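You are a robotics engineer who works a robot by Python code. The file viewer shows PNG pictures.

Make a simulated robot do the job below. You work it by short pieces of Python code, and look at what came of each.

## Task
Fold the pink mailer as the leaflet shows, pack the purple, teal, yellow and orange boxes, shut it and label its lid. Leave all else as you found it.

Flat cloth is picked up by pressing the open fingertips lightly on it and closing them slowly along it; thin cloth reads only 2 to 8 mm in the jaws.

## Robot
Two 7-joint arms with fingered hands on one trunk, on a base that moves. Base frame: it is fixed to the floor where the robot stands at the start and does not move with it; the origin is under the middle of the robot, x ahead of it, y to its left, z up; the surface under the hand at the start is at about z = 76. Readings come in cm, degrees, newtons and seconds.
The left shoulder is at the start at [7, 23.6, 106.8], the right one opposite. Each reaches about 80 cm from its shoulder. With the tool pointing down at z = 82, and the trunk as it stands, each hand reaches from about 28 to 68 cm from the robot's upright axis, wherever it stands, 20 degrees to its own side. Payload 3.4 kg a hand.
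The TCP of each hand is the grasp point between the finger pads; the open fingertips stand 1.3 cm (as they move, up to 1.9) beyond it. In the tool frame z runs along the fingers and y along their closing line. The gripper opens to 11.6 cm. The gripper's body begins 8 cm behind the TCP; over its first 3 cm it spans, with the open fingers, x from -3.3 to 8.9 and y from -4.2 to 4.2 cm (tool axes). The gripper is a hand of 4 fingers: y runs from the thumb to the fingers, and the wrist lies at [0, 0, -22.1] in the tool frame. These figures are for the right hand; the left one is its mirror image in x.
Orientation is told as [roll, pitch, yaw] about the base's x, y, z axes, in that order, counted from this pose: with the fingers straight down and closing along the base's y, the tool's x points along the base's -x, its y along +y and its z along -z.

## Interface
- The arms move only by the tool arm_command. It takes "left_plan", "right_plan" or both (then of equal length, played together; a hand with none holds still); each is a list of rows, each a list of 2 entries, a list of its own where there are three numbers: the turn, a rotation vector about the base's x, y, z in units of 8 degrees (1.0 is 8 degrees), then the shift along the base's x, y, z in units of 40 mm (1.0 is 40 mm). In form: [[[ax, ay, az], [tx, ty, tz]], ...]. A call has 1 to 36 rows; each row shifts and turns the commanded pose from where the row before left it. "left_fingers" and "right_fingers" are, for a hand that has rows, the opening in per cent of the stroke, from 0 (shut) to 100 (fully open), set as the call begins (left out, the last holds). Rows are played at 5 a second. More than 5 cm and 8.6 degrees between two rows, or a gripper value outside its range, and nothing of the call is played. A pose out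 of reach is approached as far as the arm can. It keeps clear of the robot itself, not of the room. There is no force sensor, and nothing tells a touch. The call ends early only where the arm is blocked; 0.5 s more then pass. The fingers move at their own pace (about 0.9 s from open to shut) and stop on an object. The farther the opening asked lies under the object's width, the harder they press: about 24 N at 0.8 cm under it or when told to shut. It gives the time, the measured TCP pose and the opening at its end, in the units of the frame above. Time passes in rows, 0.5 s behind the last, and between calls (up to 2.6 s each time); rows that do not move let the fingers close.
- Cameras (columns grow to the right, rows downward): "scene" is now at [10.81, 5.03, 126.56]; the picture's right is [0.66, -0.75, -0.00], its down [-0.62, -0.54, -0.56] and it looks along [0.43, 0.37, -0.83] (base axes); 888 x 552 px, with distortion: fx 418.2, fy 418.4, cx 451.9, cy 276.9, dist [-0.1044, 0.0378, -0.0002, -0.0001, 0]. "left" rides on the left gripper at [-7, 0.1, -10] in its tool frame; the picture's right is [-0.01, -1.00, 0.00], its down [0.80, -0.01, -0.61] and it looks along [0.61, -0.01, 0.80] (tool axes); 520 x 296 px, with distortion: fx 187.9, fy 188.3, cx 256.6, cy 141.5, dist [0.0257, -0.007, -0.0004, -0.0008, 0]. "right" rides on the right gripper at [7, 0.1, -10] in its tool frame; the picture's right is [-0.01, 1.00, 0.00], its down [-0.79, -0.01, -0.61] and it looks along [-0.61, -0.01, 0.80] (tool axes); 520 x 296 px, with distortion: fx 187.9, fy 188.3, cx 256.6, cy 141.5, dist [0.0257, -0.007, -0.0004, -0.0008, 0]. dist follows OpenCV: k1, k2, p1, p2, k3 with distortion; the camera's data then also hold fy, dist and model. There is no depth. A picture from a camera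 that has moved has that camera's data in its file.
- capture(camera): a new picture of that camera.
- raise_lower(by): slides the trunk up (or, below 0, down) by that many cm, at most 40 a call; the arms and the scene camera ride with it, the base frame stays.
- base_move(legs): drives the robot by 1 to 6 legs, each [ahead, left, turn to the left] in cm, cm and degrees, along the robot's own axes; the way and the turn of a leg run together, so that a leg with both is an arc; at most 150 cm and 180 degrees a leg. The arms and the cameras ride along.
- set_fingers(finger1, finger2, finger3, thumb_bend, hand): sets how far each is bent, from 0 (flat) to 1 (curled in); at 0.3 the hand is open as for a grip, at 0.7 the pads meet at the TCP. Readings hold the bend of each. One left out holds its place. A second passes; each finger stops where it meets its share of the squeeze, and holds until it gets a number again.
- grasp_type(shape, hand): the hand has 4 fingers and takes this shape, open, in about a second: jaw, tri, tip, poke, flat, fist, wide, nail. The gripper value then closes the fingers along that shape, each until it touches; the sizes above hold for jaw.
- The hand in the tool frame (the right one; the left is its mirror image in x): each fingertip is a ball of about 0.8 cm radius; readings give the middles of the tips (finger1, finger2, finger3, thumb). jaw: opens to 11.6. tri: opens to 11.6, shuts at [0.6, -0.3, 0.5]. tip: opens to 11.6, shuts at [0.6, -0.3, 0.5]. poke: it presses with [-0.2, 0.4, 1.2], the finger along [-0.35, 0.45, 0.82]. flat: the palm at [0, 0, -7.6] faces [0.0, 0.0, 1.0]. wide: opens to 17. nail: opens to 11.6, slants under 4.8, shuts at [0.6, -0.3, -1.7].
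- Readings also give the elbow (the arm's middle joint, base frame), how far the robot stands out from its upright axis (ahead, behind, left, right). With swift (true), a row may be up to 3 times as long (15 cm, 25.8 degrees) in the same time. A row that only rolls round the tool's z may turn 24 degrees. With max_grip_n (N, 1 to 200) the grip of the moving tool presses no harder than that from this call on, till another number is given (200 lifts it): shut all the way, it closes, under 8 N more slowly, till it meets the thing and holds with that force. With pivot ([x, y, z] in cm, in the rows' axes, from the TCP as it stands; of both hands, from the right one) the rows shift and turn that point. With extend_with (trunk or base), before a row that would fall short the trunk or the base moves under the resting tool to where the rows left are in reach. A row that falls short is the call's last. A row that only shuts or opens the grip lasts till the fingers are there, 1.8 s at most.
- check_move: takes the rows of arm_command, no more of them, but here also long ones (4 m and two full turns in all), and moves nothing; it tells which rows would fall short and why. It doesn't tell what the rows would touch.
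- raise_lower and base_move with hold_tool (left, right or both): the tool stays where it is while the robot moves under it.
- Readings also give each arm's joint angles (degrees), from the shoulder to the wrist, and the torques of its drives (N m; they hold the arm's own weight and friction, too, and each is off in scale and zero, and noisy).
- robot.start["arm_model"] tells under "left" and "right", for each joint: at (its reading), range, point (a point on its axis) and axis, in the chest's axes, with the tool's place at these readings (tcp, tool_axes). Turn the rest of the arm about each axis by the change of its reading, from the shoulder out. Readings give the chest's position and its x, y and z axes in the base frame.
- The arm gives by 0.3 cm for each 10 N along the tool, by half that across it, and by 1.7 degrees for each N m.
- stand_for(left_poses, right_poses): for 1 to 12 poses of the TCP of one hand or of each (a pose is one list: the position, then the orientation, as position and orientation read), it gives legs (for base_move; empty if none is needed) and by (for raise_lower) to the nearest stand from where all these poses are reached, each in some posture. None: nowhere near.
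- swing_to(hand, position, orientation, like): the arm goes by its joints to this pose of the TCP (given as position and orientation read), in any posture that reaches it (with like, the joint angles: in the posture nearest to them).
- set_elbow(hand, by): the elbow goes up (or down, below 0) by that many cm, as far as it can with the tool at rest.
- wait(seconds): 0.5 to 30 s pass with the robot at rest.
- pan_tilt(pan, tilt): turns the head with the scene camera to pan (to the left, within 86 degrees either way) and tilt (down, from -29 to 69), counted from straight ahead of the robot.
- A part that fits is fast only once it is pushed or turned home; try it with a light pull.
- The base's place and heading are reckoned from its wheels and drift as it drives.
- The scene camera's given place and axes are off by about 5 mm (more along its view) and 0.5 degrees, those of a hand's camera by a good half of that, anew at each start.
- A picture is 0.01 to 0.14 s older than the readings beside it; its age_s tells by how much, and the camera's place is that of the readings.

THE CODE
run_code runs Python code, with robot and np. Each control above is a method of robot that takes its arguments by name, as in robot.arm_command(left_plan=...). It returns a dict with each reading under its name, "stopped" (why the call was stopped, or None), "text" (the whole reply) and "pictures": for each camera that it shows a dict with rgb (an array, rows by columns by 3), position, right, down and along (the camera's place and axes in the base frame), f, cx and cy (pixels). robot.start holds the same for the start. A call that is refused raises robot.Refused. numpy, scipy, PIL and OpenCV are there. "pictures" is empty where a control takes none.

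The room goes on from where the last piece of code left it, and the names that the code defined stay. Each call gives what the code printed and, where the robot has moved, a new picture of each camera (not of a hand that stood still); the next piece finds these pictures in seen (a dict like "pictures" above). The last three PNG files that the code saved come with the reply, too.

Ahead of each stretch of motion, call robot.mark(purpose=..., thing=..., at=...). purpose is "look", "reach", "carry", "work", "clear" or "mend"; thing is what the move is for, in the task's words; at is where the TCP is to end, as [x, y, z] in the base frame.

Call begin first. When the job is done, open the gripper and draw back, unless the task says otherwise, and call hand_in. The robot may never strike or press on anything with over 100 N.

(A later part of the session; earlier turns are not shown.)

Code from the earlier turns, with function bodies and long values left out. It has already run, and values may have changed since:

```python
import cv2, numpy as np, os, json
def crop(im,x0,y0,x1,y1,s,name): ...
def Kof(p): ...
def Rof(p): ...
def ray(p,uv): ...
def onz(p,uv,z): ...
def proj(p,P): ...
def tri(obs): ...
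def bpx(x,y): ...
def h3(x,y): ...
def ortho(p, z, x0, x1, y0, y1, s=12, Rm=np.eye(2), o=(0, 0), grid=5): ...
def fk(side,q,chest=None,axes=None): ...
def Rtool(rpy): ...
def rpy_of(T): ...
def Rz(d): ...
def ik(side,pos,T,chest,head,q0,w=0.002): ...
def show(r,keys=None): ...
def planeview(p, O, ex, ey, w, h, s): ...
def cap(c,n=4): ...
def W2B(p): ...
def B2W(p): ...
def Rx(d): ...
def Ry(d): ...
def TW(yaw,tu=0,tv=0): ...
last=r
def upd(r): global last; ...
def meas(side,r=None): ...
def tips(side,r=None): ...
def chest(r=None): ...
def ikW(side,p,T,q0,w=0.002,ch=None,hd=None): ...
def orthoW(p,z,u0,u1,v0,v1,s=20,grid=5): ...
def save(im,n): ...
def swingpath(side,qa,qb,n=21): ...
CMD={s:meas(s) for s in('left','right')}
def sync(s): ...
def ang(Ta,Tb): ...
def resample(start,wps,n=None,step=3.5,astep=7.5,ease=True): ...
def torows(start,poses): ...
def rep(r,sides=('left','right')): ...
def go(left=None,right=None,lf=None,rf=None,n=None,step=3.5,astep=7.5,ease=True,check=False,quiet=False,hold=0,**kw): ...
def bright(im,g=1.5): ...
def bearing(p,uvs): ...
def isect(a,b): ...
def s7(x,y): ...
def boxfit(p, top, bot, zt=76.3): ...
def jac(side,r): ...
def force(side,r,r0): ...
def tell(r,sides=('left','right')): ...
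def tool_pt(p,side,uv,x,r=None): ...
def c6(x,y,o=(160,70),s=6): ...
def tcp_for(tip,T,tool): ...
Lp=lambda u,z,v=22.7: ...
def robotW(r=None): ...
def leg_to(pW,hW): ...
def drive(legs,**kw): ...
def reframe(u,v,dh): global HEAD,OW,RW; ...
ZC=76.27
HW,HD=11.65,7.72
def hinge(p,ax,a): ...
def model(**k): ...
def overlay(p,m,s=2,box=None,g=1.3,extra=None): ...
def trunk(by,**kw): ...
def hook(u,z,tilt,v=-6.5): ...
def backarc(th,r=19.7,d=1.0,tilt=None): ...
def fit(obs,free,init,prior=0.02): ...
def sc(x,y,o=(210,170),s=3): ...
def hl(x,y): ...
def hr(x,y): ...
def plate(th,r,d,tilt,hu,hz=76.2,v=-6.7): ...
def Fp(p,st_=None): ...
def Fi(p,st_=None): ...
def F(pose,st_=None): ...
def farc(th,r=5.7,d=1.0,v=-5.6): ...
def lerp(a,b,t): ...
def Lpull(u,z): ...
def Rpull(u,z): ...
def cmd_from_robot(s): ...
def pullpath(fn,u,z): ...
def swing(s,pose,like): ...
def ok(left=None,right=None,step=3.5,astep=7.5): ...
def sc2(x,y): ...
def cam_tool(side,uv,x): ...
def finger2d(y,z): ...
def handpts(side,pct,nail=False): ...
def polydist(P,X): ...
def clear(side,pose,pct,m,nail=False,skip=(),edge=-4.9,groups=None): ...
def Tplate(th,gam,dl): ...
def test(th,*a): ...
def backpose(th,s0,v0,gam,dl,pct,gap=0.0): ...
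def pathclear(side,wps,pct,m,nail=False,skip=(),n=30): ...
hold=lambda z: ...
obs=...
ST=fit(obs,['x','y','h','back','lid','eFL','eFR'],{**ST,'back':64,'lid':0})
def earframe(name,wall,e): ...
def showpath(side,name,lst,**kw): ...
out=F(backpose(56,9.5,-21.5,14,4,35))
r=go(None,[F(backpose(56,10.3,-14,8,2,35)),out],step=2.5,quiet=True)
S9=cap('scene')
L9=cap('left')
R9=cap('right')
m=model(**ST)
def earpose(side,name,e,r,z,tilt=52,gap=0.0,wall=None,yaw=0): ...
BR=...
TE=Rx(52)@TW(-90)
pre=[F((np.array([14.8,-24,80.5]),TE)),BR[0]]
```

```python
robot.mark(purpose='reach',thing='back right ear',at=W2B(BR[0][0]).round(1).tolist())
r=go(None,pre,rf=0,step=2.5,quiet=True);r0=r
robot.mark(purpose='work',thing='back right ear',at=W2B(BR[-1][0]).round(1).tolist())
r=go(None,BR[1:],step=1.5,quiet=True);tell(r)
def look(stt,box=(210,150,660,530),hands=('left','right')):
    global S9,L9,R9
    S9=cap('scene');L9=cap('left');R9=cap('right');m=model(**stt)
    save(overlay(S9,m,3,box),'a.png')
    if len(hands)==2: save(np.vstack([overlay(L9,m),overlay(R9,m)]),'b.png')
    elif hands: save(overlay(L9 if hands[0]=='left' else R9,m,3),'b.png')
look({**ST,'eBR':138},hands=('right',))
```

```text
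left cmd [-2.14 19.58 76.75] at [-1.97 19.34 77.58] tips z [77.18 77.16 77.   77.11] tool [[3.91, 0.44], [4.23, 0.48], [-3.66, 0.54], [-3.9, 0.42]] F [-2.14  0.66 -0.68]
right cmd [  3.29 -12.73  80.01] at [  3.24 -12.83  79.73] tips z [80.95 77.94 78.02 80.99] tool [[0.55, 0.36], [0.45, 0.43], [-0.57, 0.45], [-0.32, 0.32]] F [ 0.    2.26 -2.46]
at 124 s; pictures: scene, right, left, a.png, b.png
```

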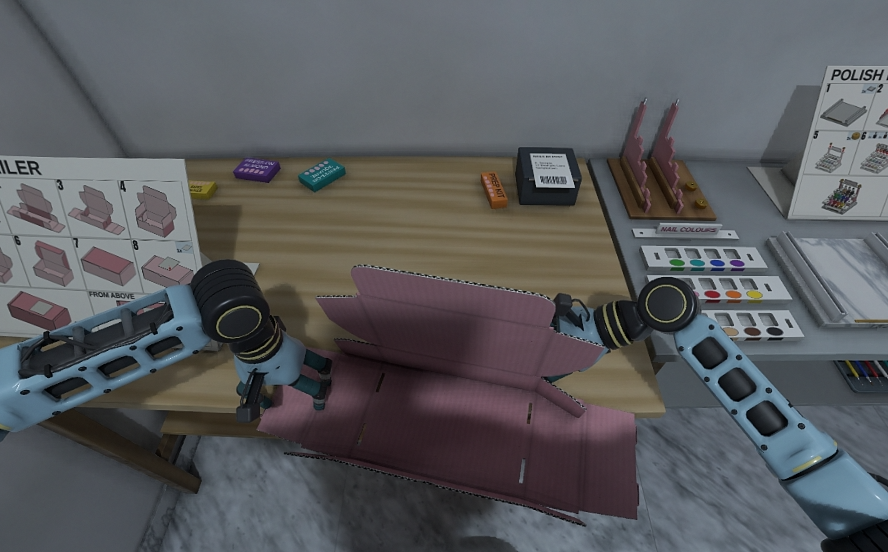

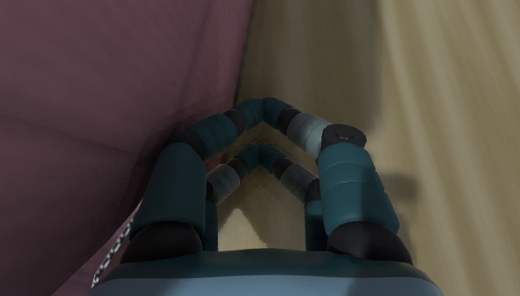

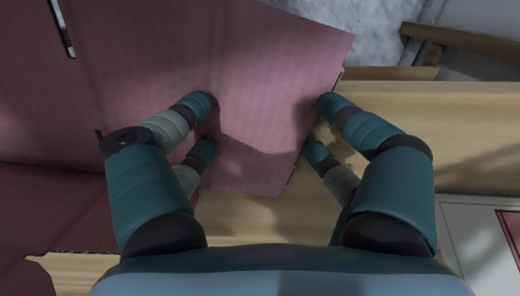

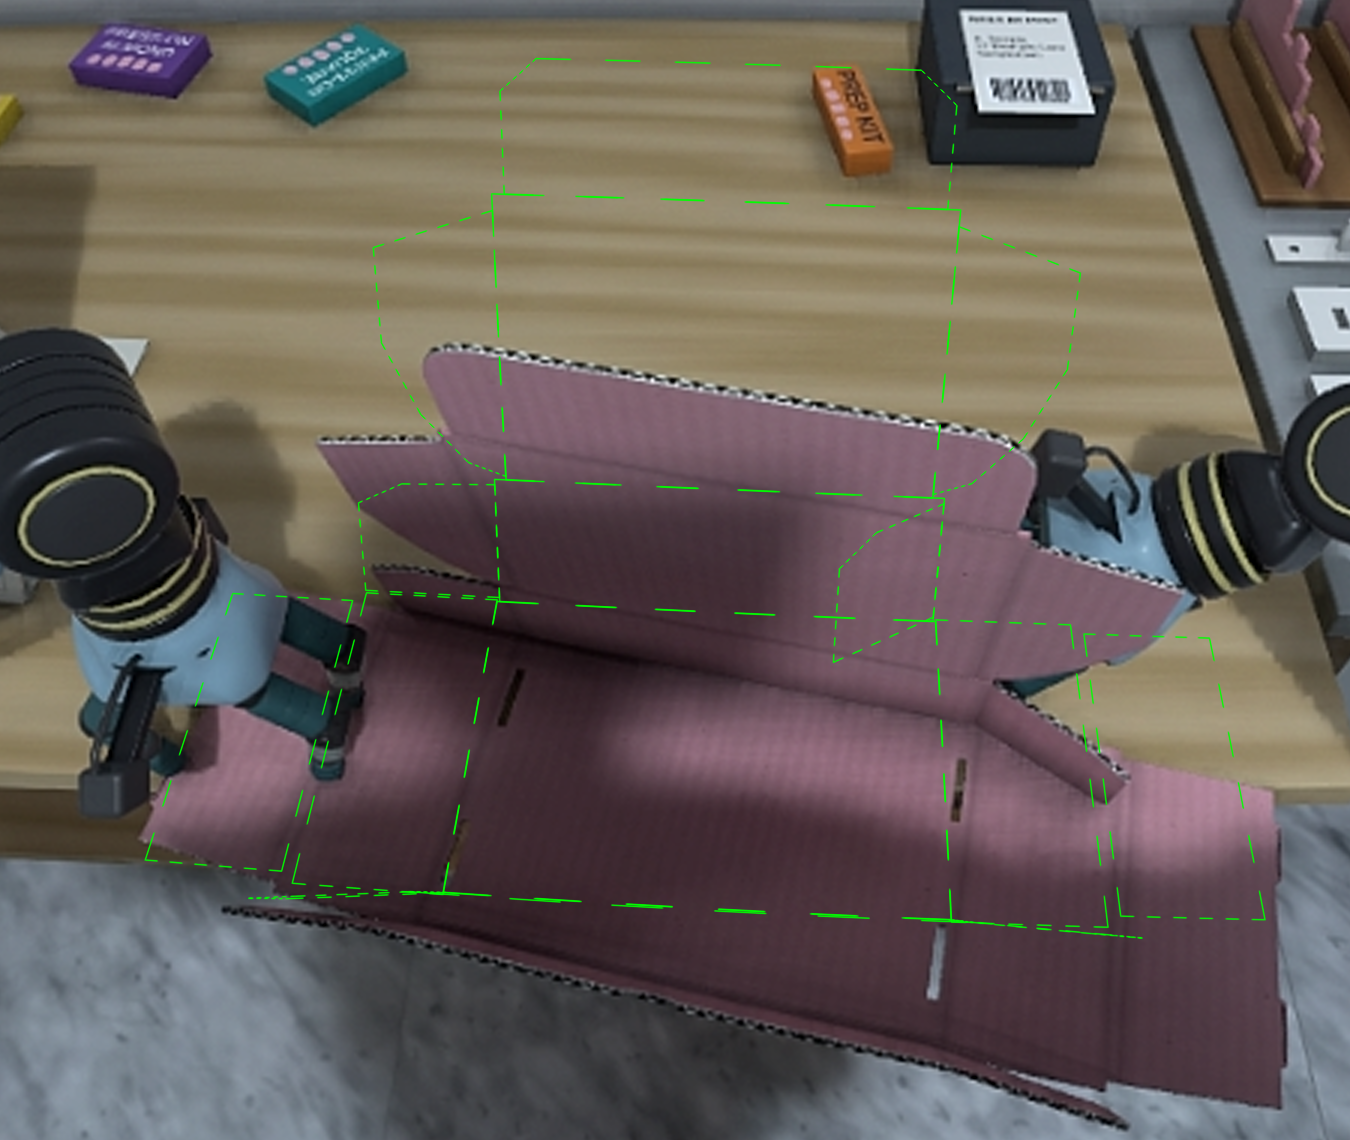

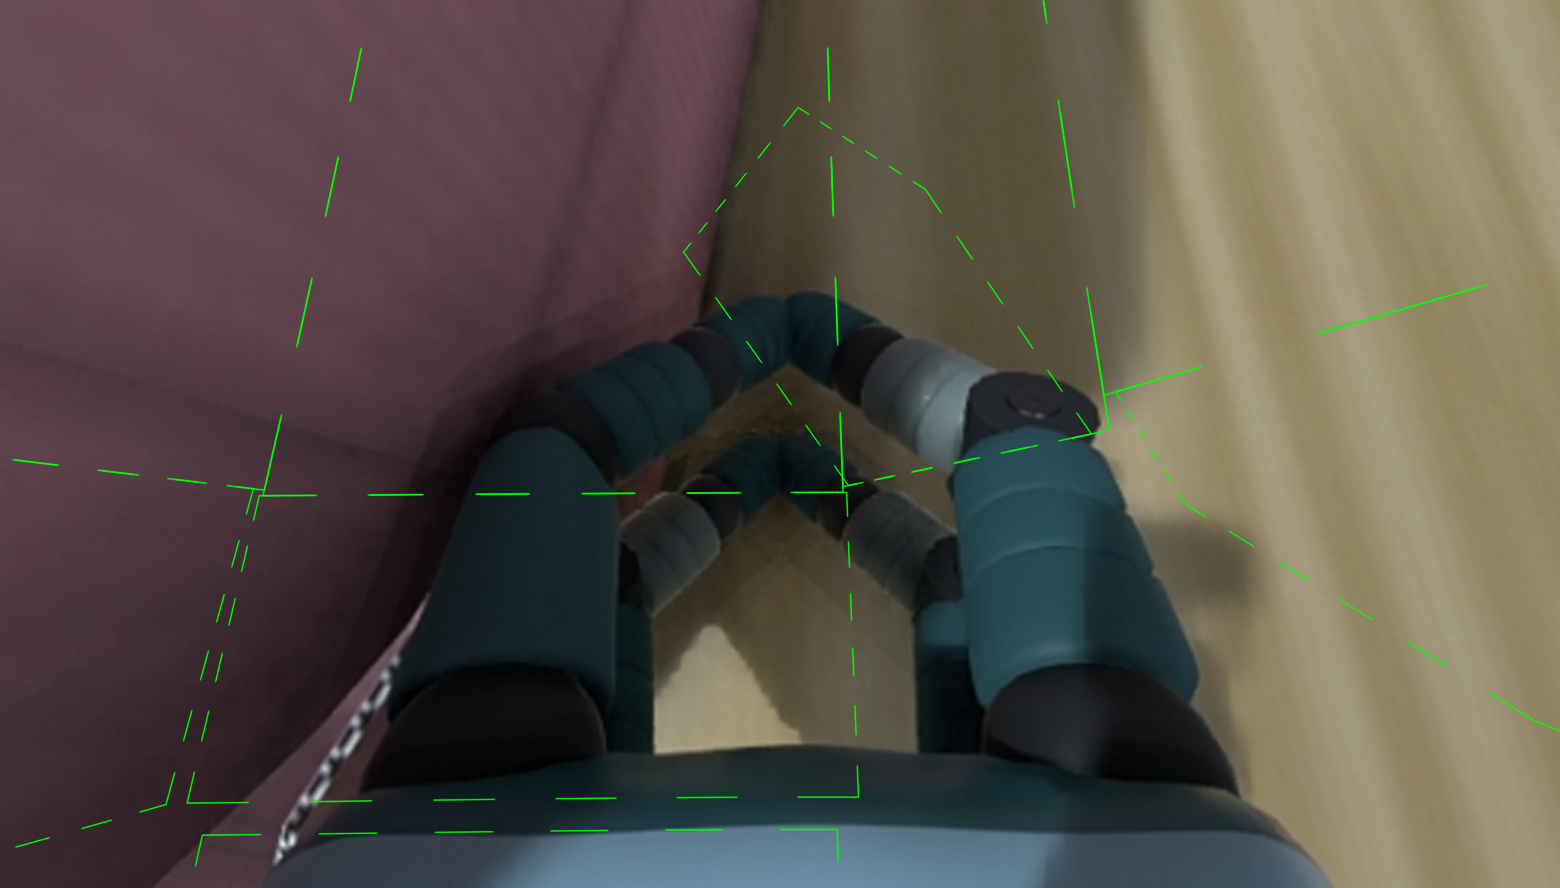

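```python
obs=[(S9,'iL',1,sc2(140,838)),(S9,'iR',1,sc2(1282,1107)),(S9,'iR',2,sc2(1274,792)),(S9,'wL',4,sc2(317,439)),(S9,'wR',4,sc2(1187,590)),(S9,'back',2,sc2(993,682)),(S9,'base',2,sc2(978,722)),(S9,'eBR',2,sc2(1130,778)),(S9,'eBL',2,sc2(373,568)),(S9,'eFR',2,sc2(1127,1127)),(S9,'eFL',2,sc2(223,908)),(L9,'iL',1,(355,35)),(L9,'iL',2,(278,197))]
ST=fit(obs,['x','y','h','back','lid','eBR'],{**ST,'back':100,'h':-11,'x':-5,'eBR':25})
m=model(**ST);print(m['base'],m['iR'],Fi(meas('left')[0]))
save(overlay(S9,m,3,(210,200,660,552)),'a.png')
```

```text
{'x': -5.8, 'tip': 0, 'back': 99.7, 'y': -2.8, 'h': -12.0, 'lid': -2.1, 'front': 72.6, 'eFL': -6.1, 'eFR': -3.3, 'eBR': 21.2} res [1.4 2.2 2.2 3.  2.4 0.1 1.2 0.2 0.2 3.7 1.2 2.  3.3]
[[-10.93  10.2   76.17]
 [-15.77 -12.59  76.17]
 [ -0.67 -15.8   76.17]
 [  4.17   6.99  76.17]] [[-16.98 -20.31  76.17]
 [-18.38 -26.86  76.17]
 [ -4.1  -29.9   76.17]
 [ -2.7  -23.34  76.17]] [-0.86 22.45 77.58]
at 124 s; pictures: a.png
```

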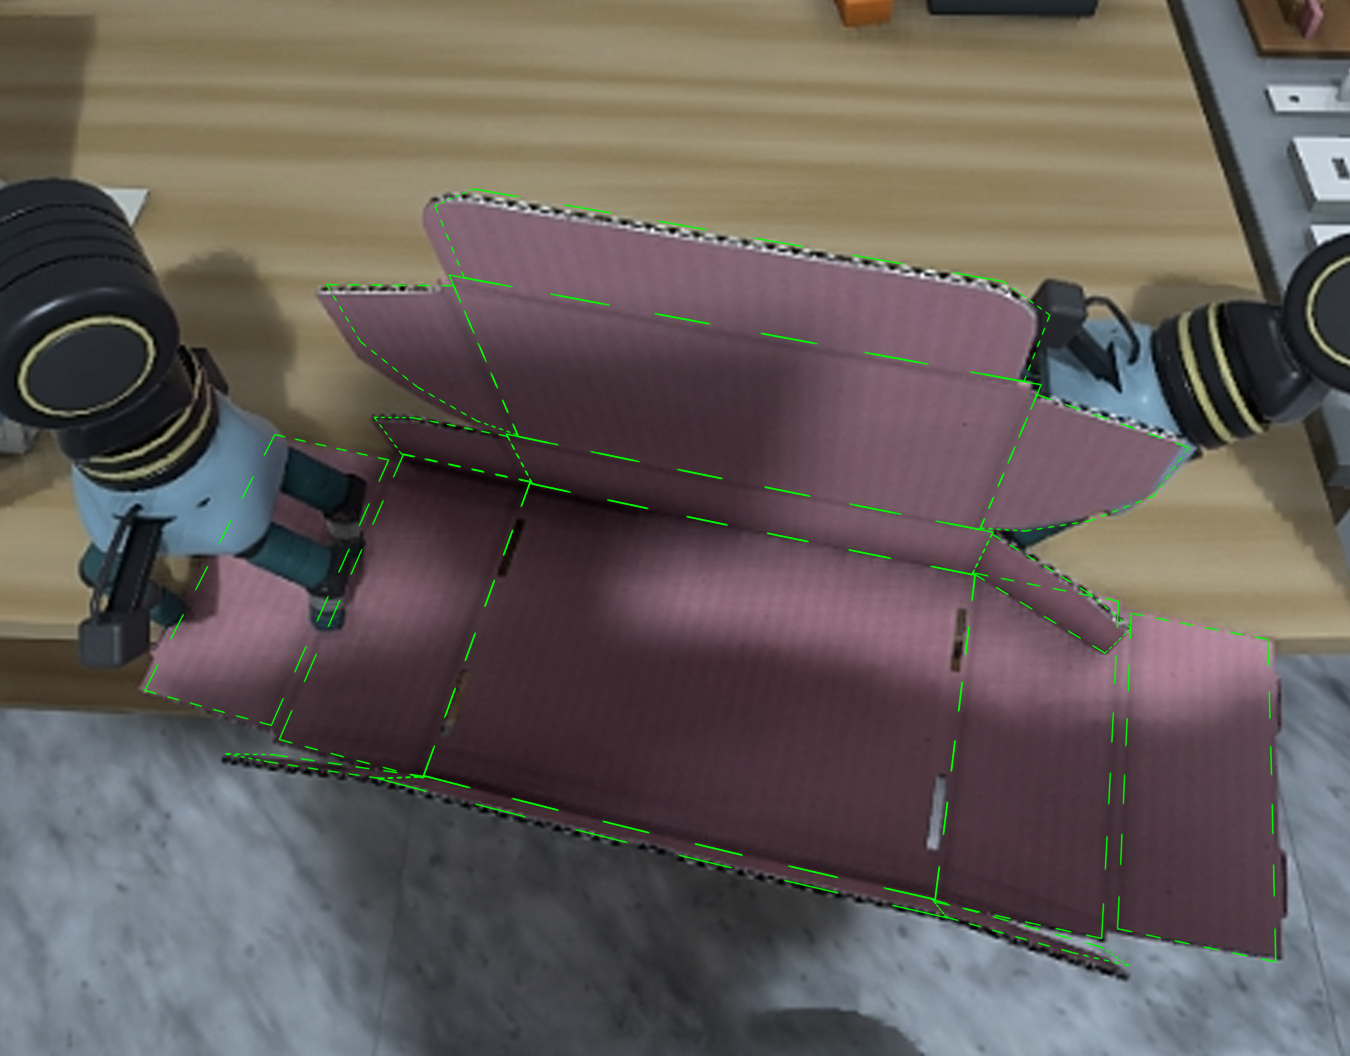

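```python
p,T=CMD['right']
w1=[(p+[4,-1,0.3],T),(p+[7,-5.5,1.0],T),(p+[6.5,-11,3],T)]
over=F((np.array([0.2,-8.5,86.5]),TW(-90)))
w2=[(np.array([2,-24,87]),Rx(25)@TW(-98)),over]
robot.mark(purpose='mend',thing='pink mailer back onto the table',at=W2B(over[0]).round(1).tolist())
if ok(None,w1+w2):
    r=go(None,w1,step=2,quiet=True)
    print(pathclear('right',w2,90,model(**{**ST,'back':59,'lid':4,'eBR':10})))
    r=go(None,w2,rf=90,step=3,quiet=True);tell(r)
    look({**ST,'back':59,'lid':4,'eBR':8},box=(210,170,660,552))
```

```text
{'tip+': (-0.7, 'wR'), 'mid+': (-1.1, 'wR'), 'prox+': (0.6, 'wR'), 'tip-': (1.0, 'wR'), 'mid-': (1.3, 'wR')}
left cmd [-2.14 19.58 76.75] at [-2.12 19.63 77.58] tips z [77.14 77.16 77.17 77.18] tool [[2.59, 0.44], [3.62, 0.42], [-3.95, 0.41], [-2.9, 0.4]] F [-0.89 -7.06 -2.57]
right cmd [ -7.37 -11.16  86.5 ] at [ -7.02 -11.69  86.52] tips z [86.49 86.25 85.8  85.9 ] tool [[6.76, 0.25], [6.07, 0.41], [-6.04, 0.52], [-6.01, 0.48]] F [-2.05 14.97 -8.4 ]
at 130 s; pictures: scene, right, left, a.png, b.png
```

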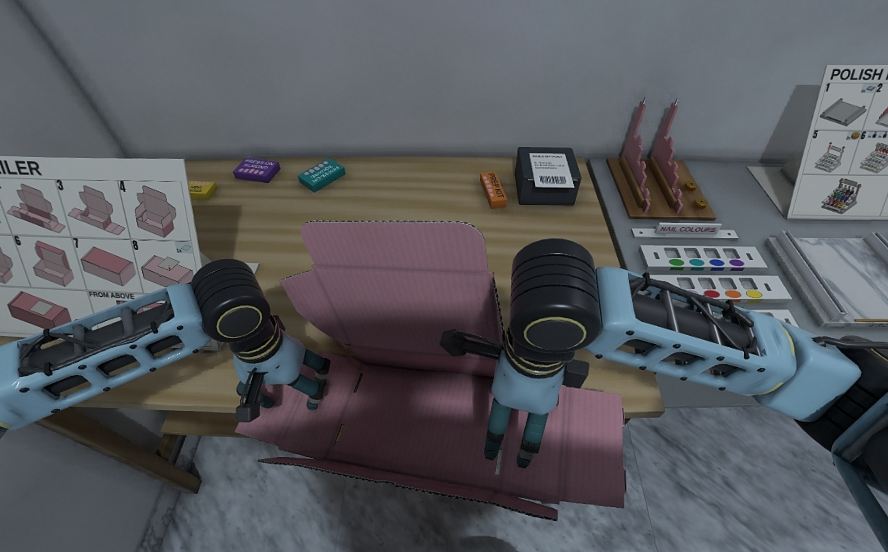

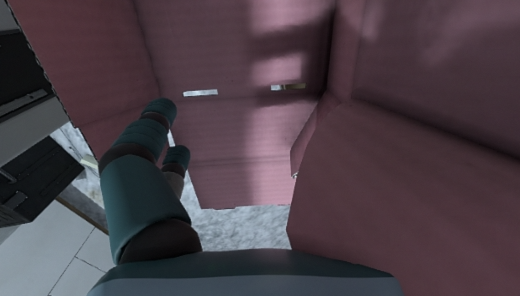

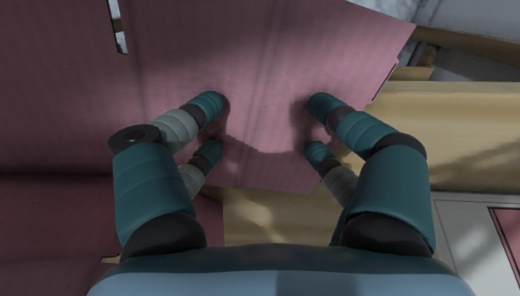

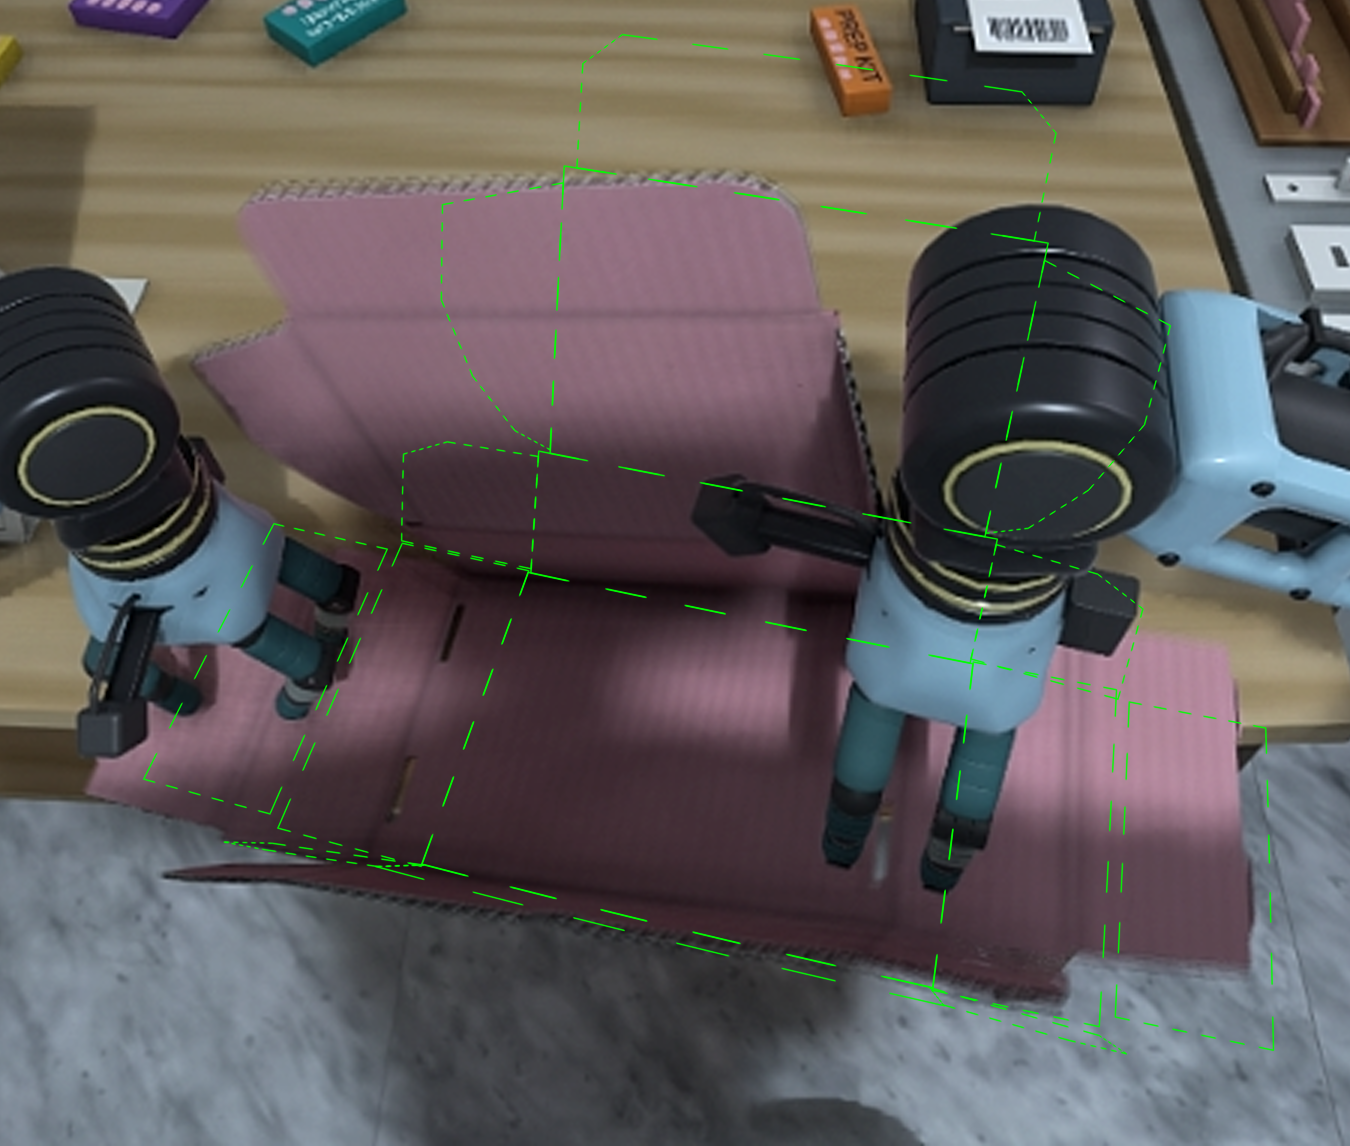

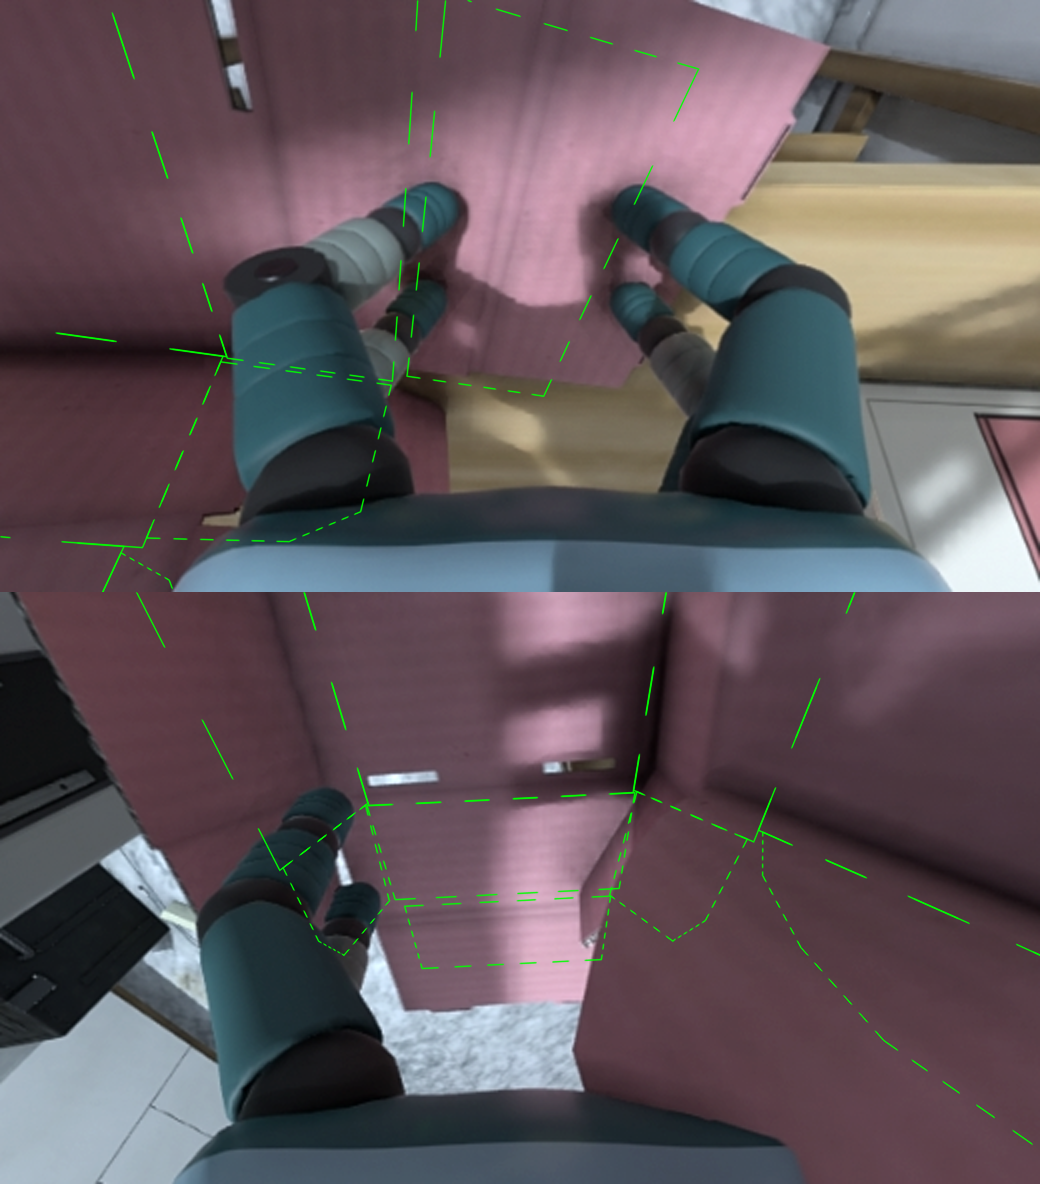

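```python
p,T=CMD['right']
w=[(p+[0.5,-5,0],T),(p+[0.5,-15,0.5],Rx(10)@T)]
robot.mark(purpose='mend',thing='right hand out from behind the wing',at=W2B(w[-1][0]).round(1).tolist())
if ok(None,w):
    r=go(None,w,step=1.8,quiet=True);tell(r)
    look({**ST,'back':59,'lid':4,'eBR':8},box=(210,170,660,552))
```

```text
left cmd [-2.14 19.58 76.75] at [-2.05 19.36 77.53] tips z [77.08 77.01 77.03 77.07] tool [[3.42, 0.42], [3.79, 0.51], [-3.73, 0.53], [-3.62, 0.47]] F [-1.12  1.45 -3.64]
right cmd [ -6.87 -26.16  87.  ] at [ -6.99 -26.11  86.81] tips z [86.55 85.85 86.19 86.86] tool [[5.98, 0.37], [6.07, 0.41], [-6.04, 0.52], [-6.01, 0.48]] F [ 3.54 -0.52 -9.4 ]
at 133 s; pictures: scene, right, a.png, b.png
```

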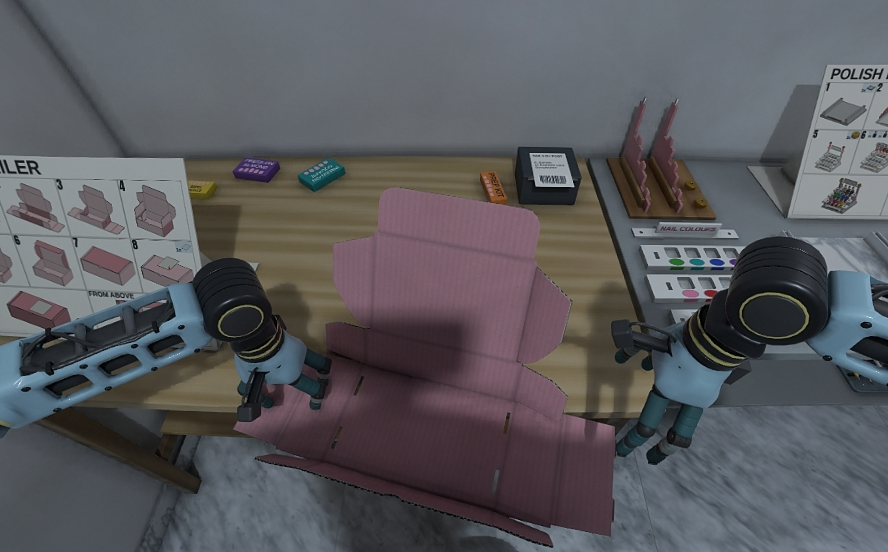

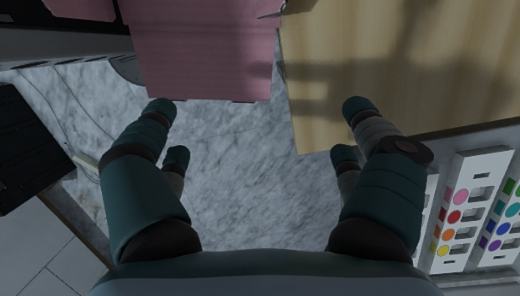

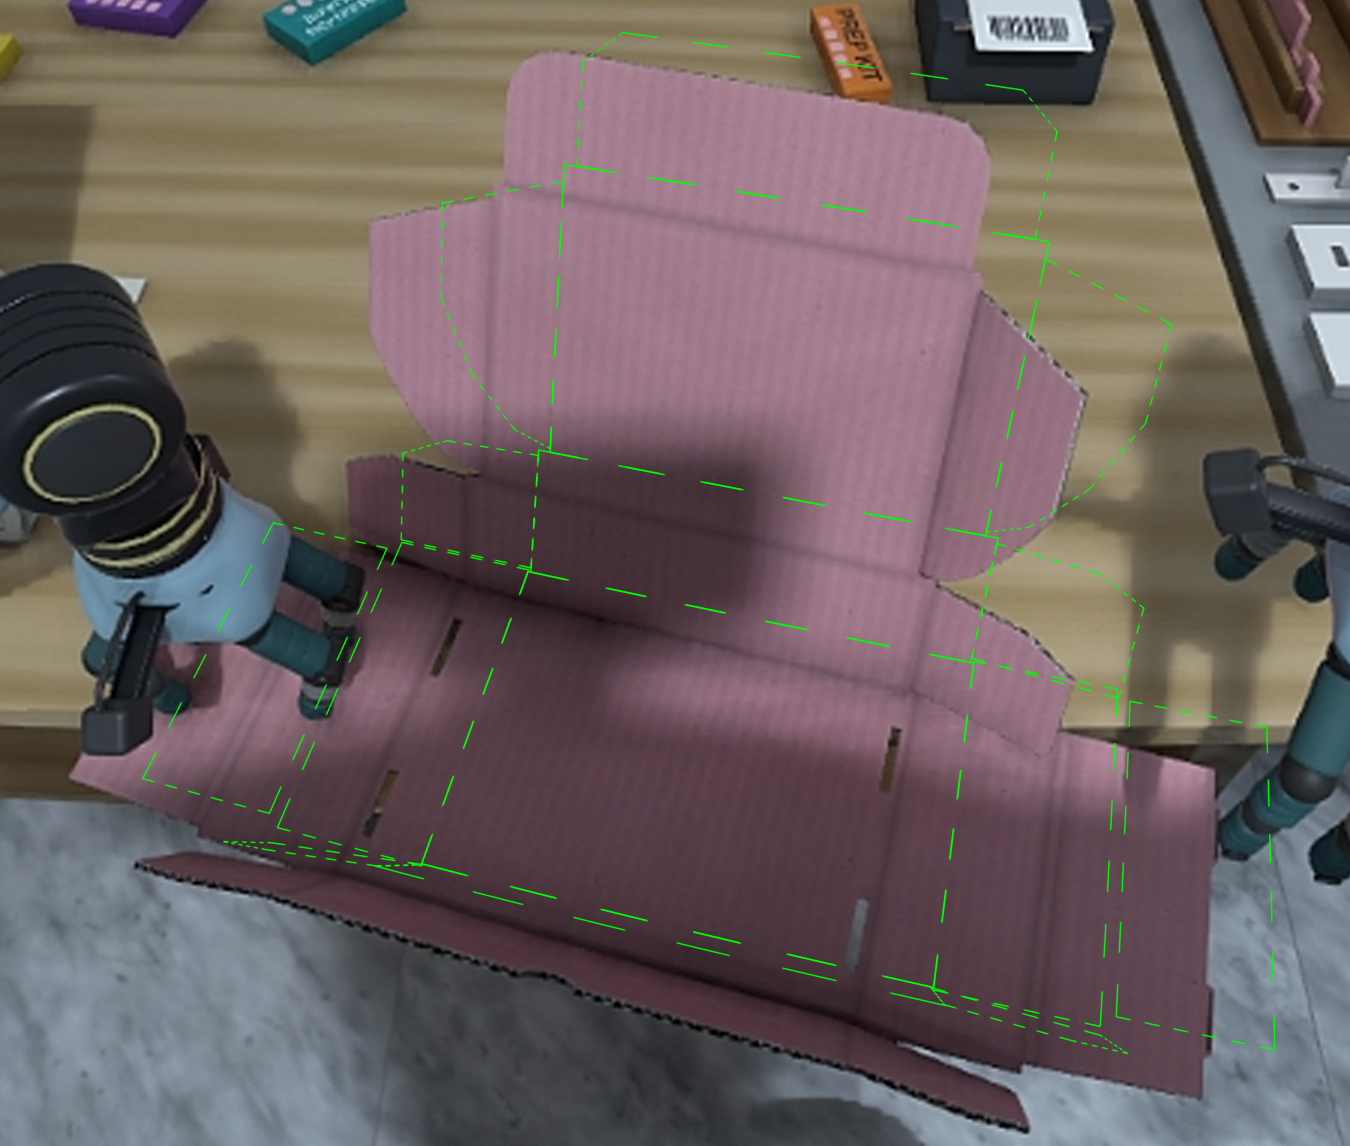

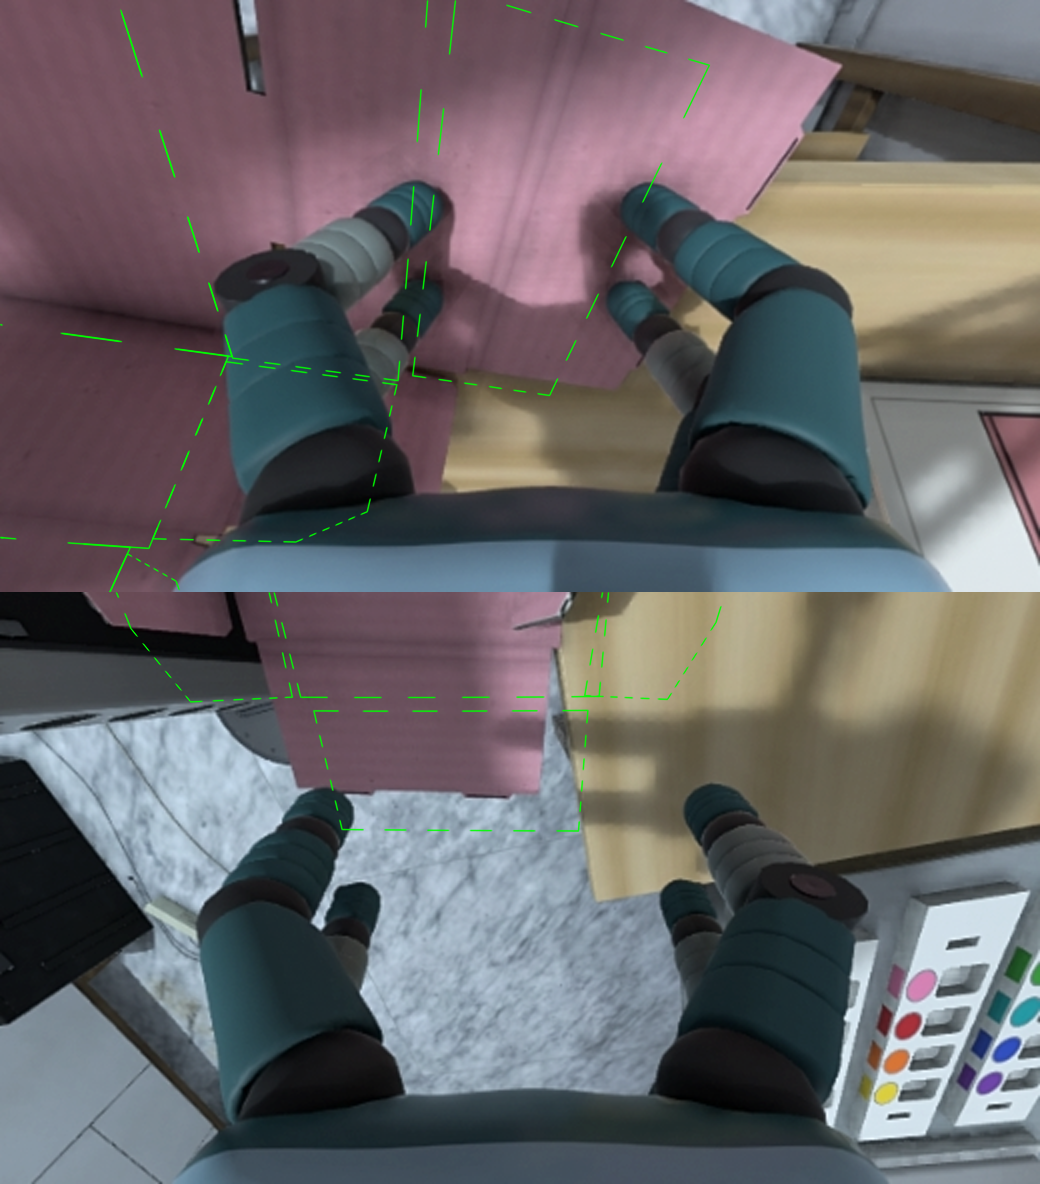

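```python
obs=[(S9,'iL',1,sc(69,777)),(S9,'iR',1,sc(1203,1098)),(S9,'iR',2,sc(1215,771)),(S9,'wL',4,sc(370,220)),(S9,'wR',4,sc(1086,395)),(S9,'lid',2,sc(980,274)),(S9,'lid',1,sc(497,184)),(S9,'lid',3,sc(922,572)),(S9,'base',2,sc(912,692)),(S9,'eBR',2,sc(1073,682)),(S9,'eBR',1,sc(1050,757)),(S9,'eBL',2,sc(347,462)),(S9,'eFR',2,sc(1028,1130)),(S9,'eFL',2,sc(135,865)),(S9,'oR',1,sc(1021,1072)),(L9,'iL',1,hl(842,65)),(L9,'iL',2,hl(618,390)),(R9,'iR',1,hr(297,787)),(R9,'iR',2,hr(539,793))]
ST=fit(obs,['x','y','h','back','lid','eBR','wR','front'],{**ST,'back':59,'lid':4,'h':-14,'x':-7.5,'y':0.8,'eBR':10,'wR':35})
m=model(**ST);print(m['base'],Fi(meas('left')[0]))
save(overlay(S9,m,3,(210,170,660,552)),'a.png')
def safe(side,wps,pct,stt=None,tol=0.3,skip=(),nail=False):
    c=pathclear(side,wps,pct,model(**(stt or ST)),nail,skip);bad={k:v for k,v in c.items() if v[0]<tol}
    print(side,'clearance',c)
    return not bad and ok(**{side:wps})
w=[F((np.array([1.5,-17,87]),TW(-90))),F((np.array([0.2,-7.5,85]),TW(-90))),F((np.array([0.2,-7.5,78.1]),TW(-90)))]
print(safe('right',w,90,tol=0.2))
```

```text
{'x': -6.8, 'tip': 0, 'back': 66.9, 'y': 0.5, 'h': -13.8, 'lid': -3.1, 'front': 61.3, 'eFL': -6.1, 'eFR': -3.3, 'eBR': 23.3, 'wR': 38.8} res [2.2 1.9 2.3 0.9 0.1 2.5 1.1 0.5 1.  1.8 1.3 2.2 1.4 1.9 2.  2.8 5.3 5.3 3.9]
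[[-11.52  13.66  76.17]
 [-17.08  -8.97  76.17]
 [ -2.08 -12.66  76.17]
 [  3.48   9.97  76.17]] [ 0.12 19.44 77.53]
right clearance {'tip+': (0.5, 'base'), 'mid+': (1.4, 'base'), 'tip-': (0.5, 'base'), 'mid-': (1.4, 'base')}
True
at 133 s; pictures: scene, a.png
```

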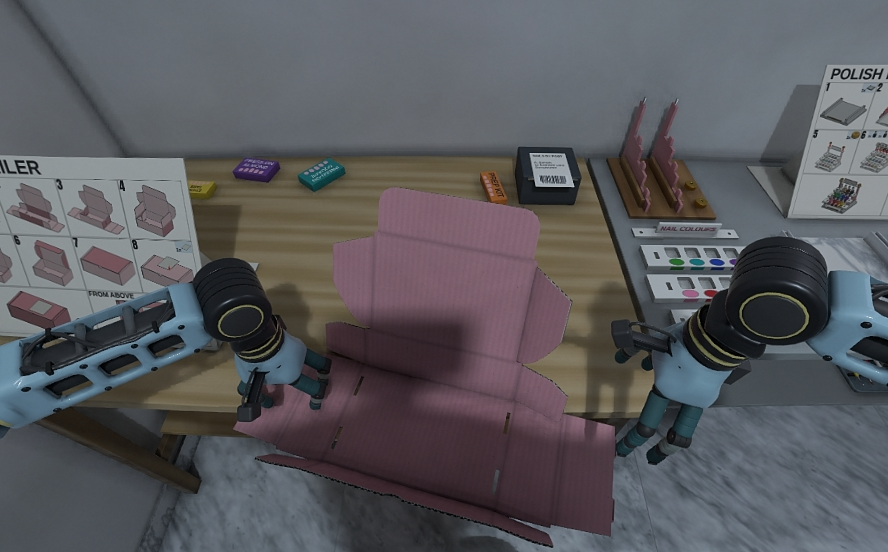

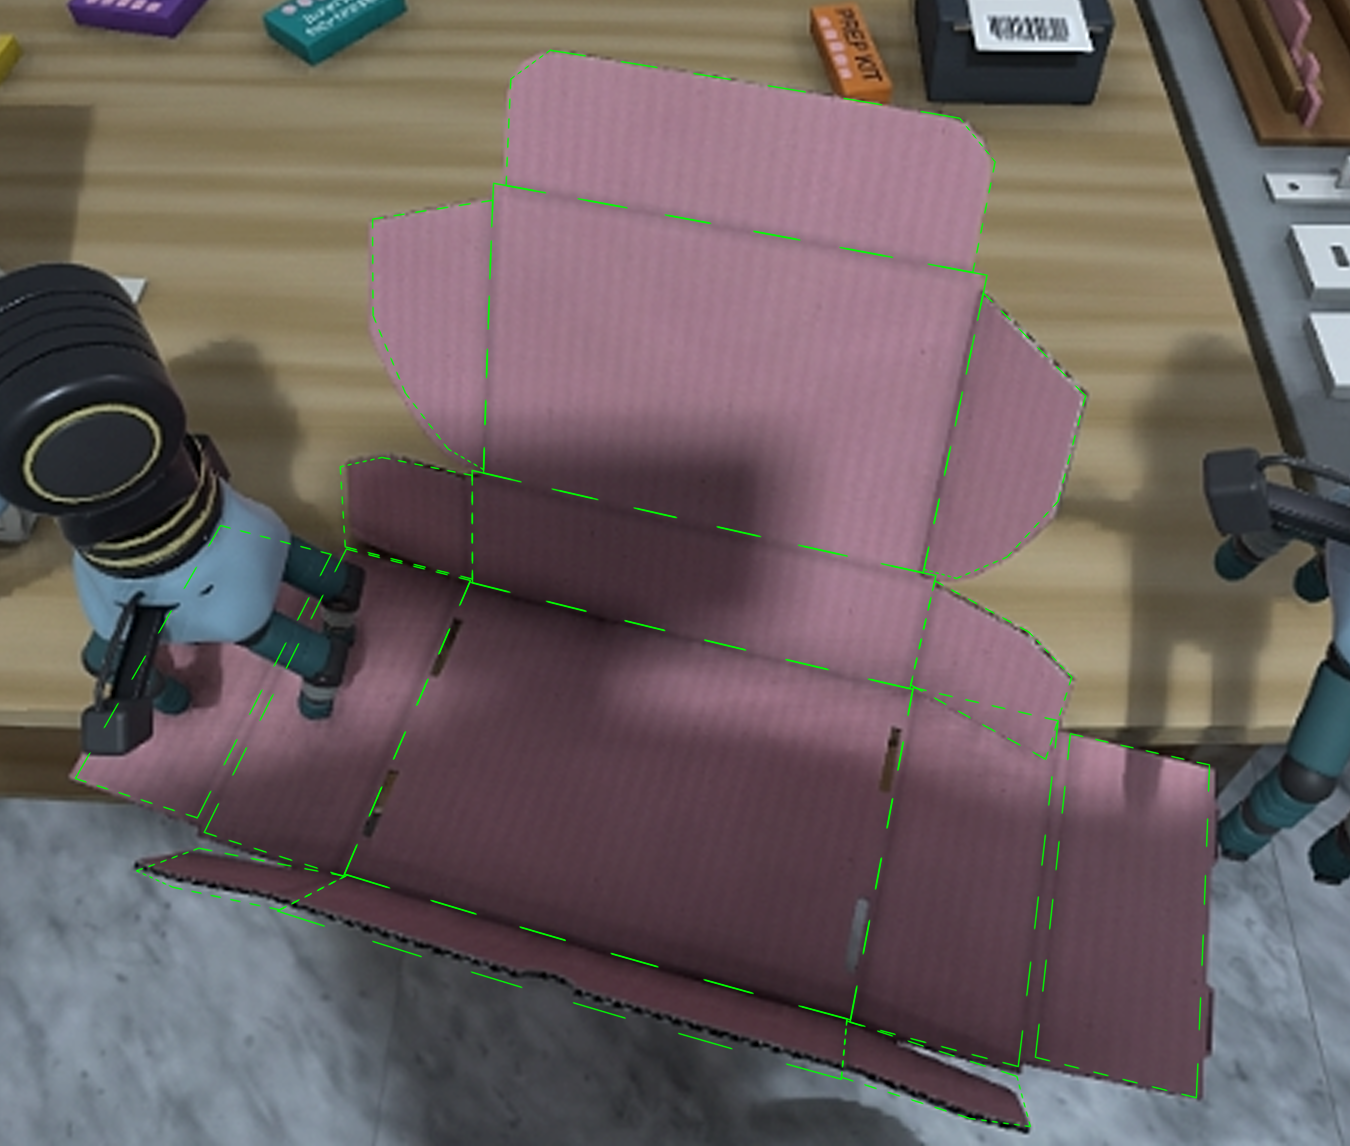

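```python
ST['front']=65
G={**ST,'x':-0.6,'y':-0.3,'h':0}
robot.mark(purpose='mend',thing='pink mailer back onto the table',at=W2B(Fp([1.35,-7.5,78.0],G)).round(1).tolist())
r=go(None,w,step=3,quiet=True)
pl,Tl=CMD['left'];pl=pl+[0,0,0.55]
push=[F((np.array([1.35,-7.5,78.0]),TW(-90)),lerp(ST,G,t)) for t in (0,0.25,0.5,0.75,1)]
if ok(None,push):
    r=go([(pl,Tl)],push[:1],n=2,quiet=True);tell(r)
    r=go([(pl+[1.5,0,0],Tl)],push[1:],step=1.0,quiet=True);tell(r)
    look(G)
```

```text
left cmd [-2.14 19.58 77.3 ] at [-2.17 19.7  77.6 ] tips z [77.22 77.14 77.06 77.16] tool [[3.76, 0.37], [3.78, 0.44], [-3.68, 0.55], [-3.76, 0.46]] F [-2.02 -1.08 10.68]
right cmd [-7.28 -7.11 78.  ] at [-7.39 -7.13 78.22] tips z [77.87 77.72 77.68 77.74] tool [[5.98, 0.37], [5.94, 0.5], [-6.04, 0.52], [-6.01, 0.48]] F [ 2.29  1.59 -0.4 ]
left cmd [-0.64 19.58 77.3 ] at [-0.59 19.57 77.59] tips z [77.14 77.04 77.04 77.26] tool [[3.79, 0.45], [3.83, 0.54], [-3.68, 0.55], [-3.75, 0.34]] F [-1.   -1.04 10.03]
right cmd [ 0.75 -7.8  78.  ] at [ 0.74 -7.85 78.15] tips z [77.79 77.66 77.62 77.66] tool [[5.98, 0.37], [5.94, 0.5], [-6.04, 0.52], [-6.01, 0.48]] F [3.55 2.05 0.83]
at 141 s; pictures: scene, right, left, a.png, b.png
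```

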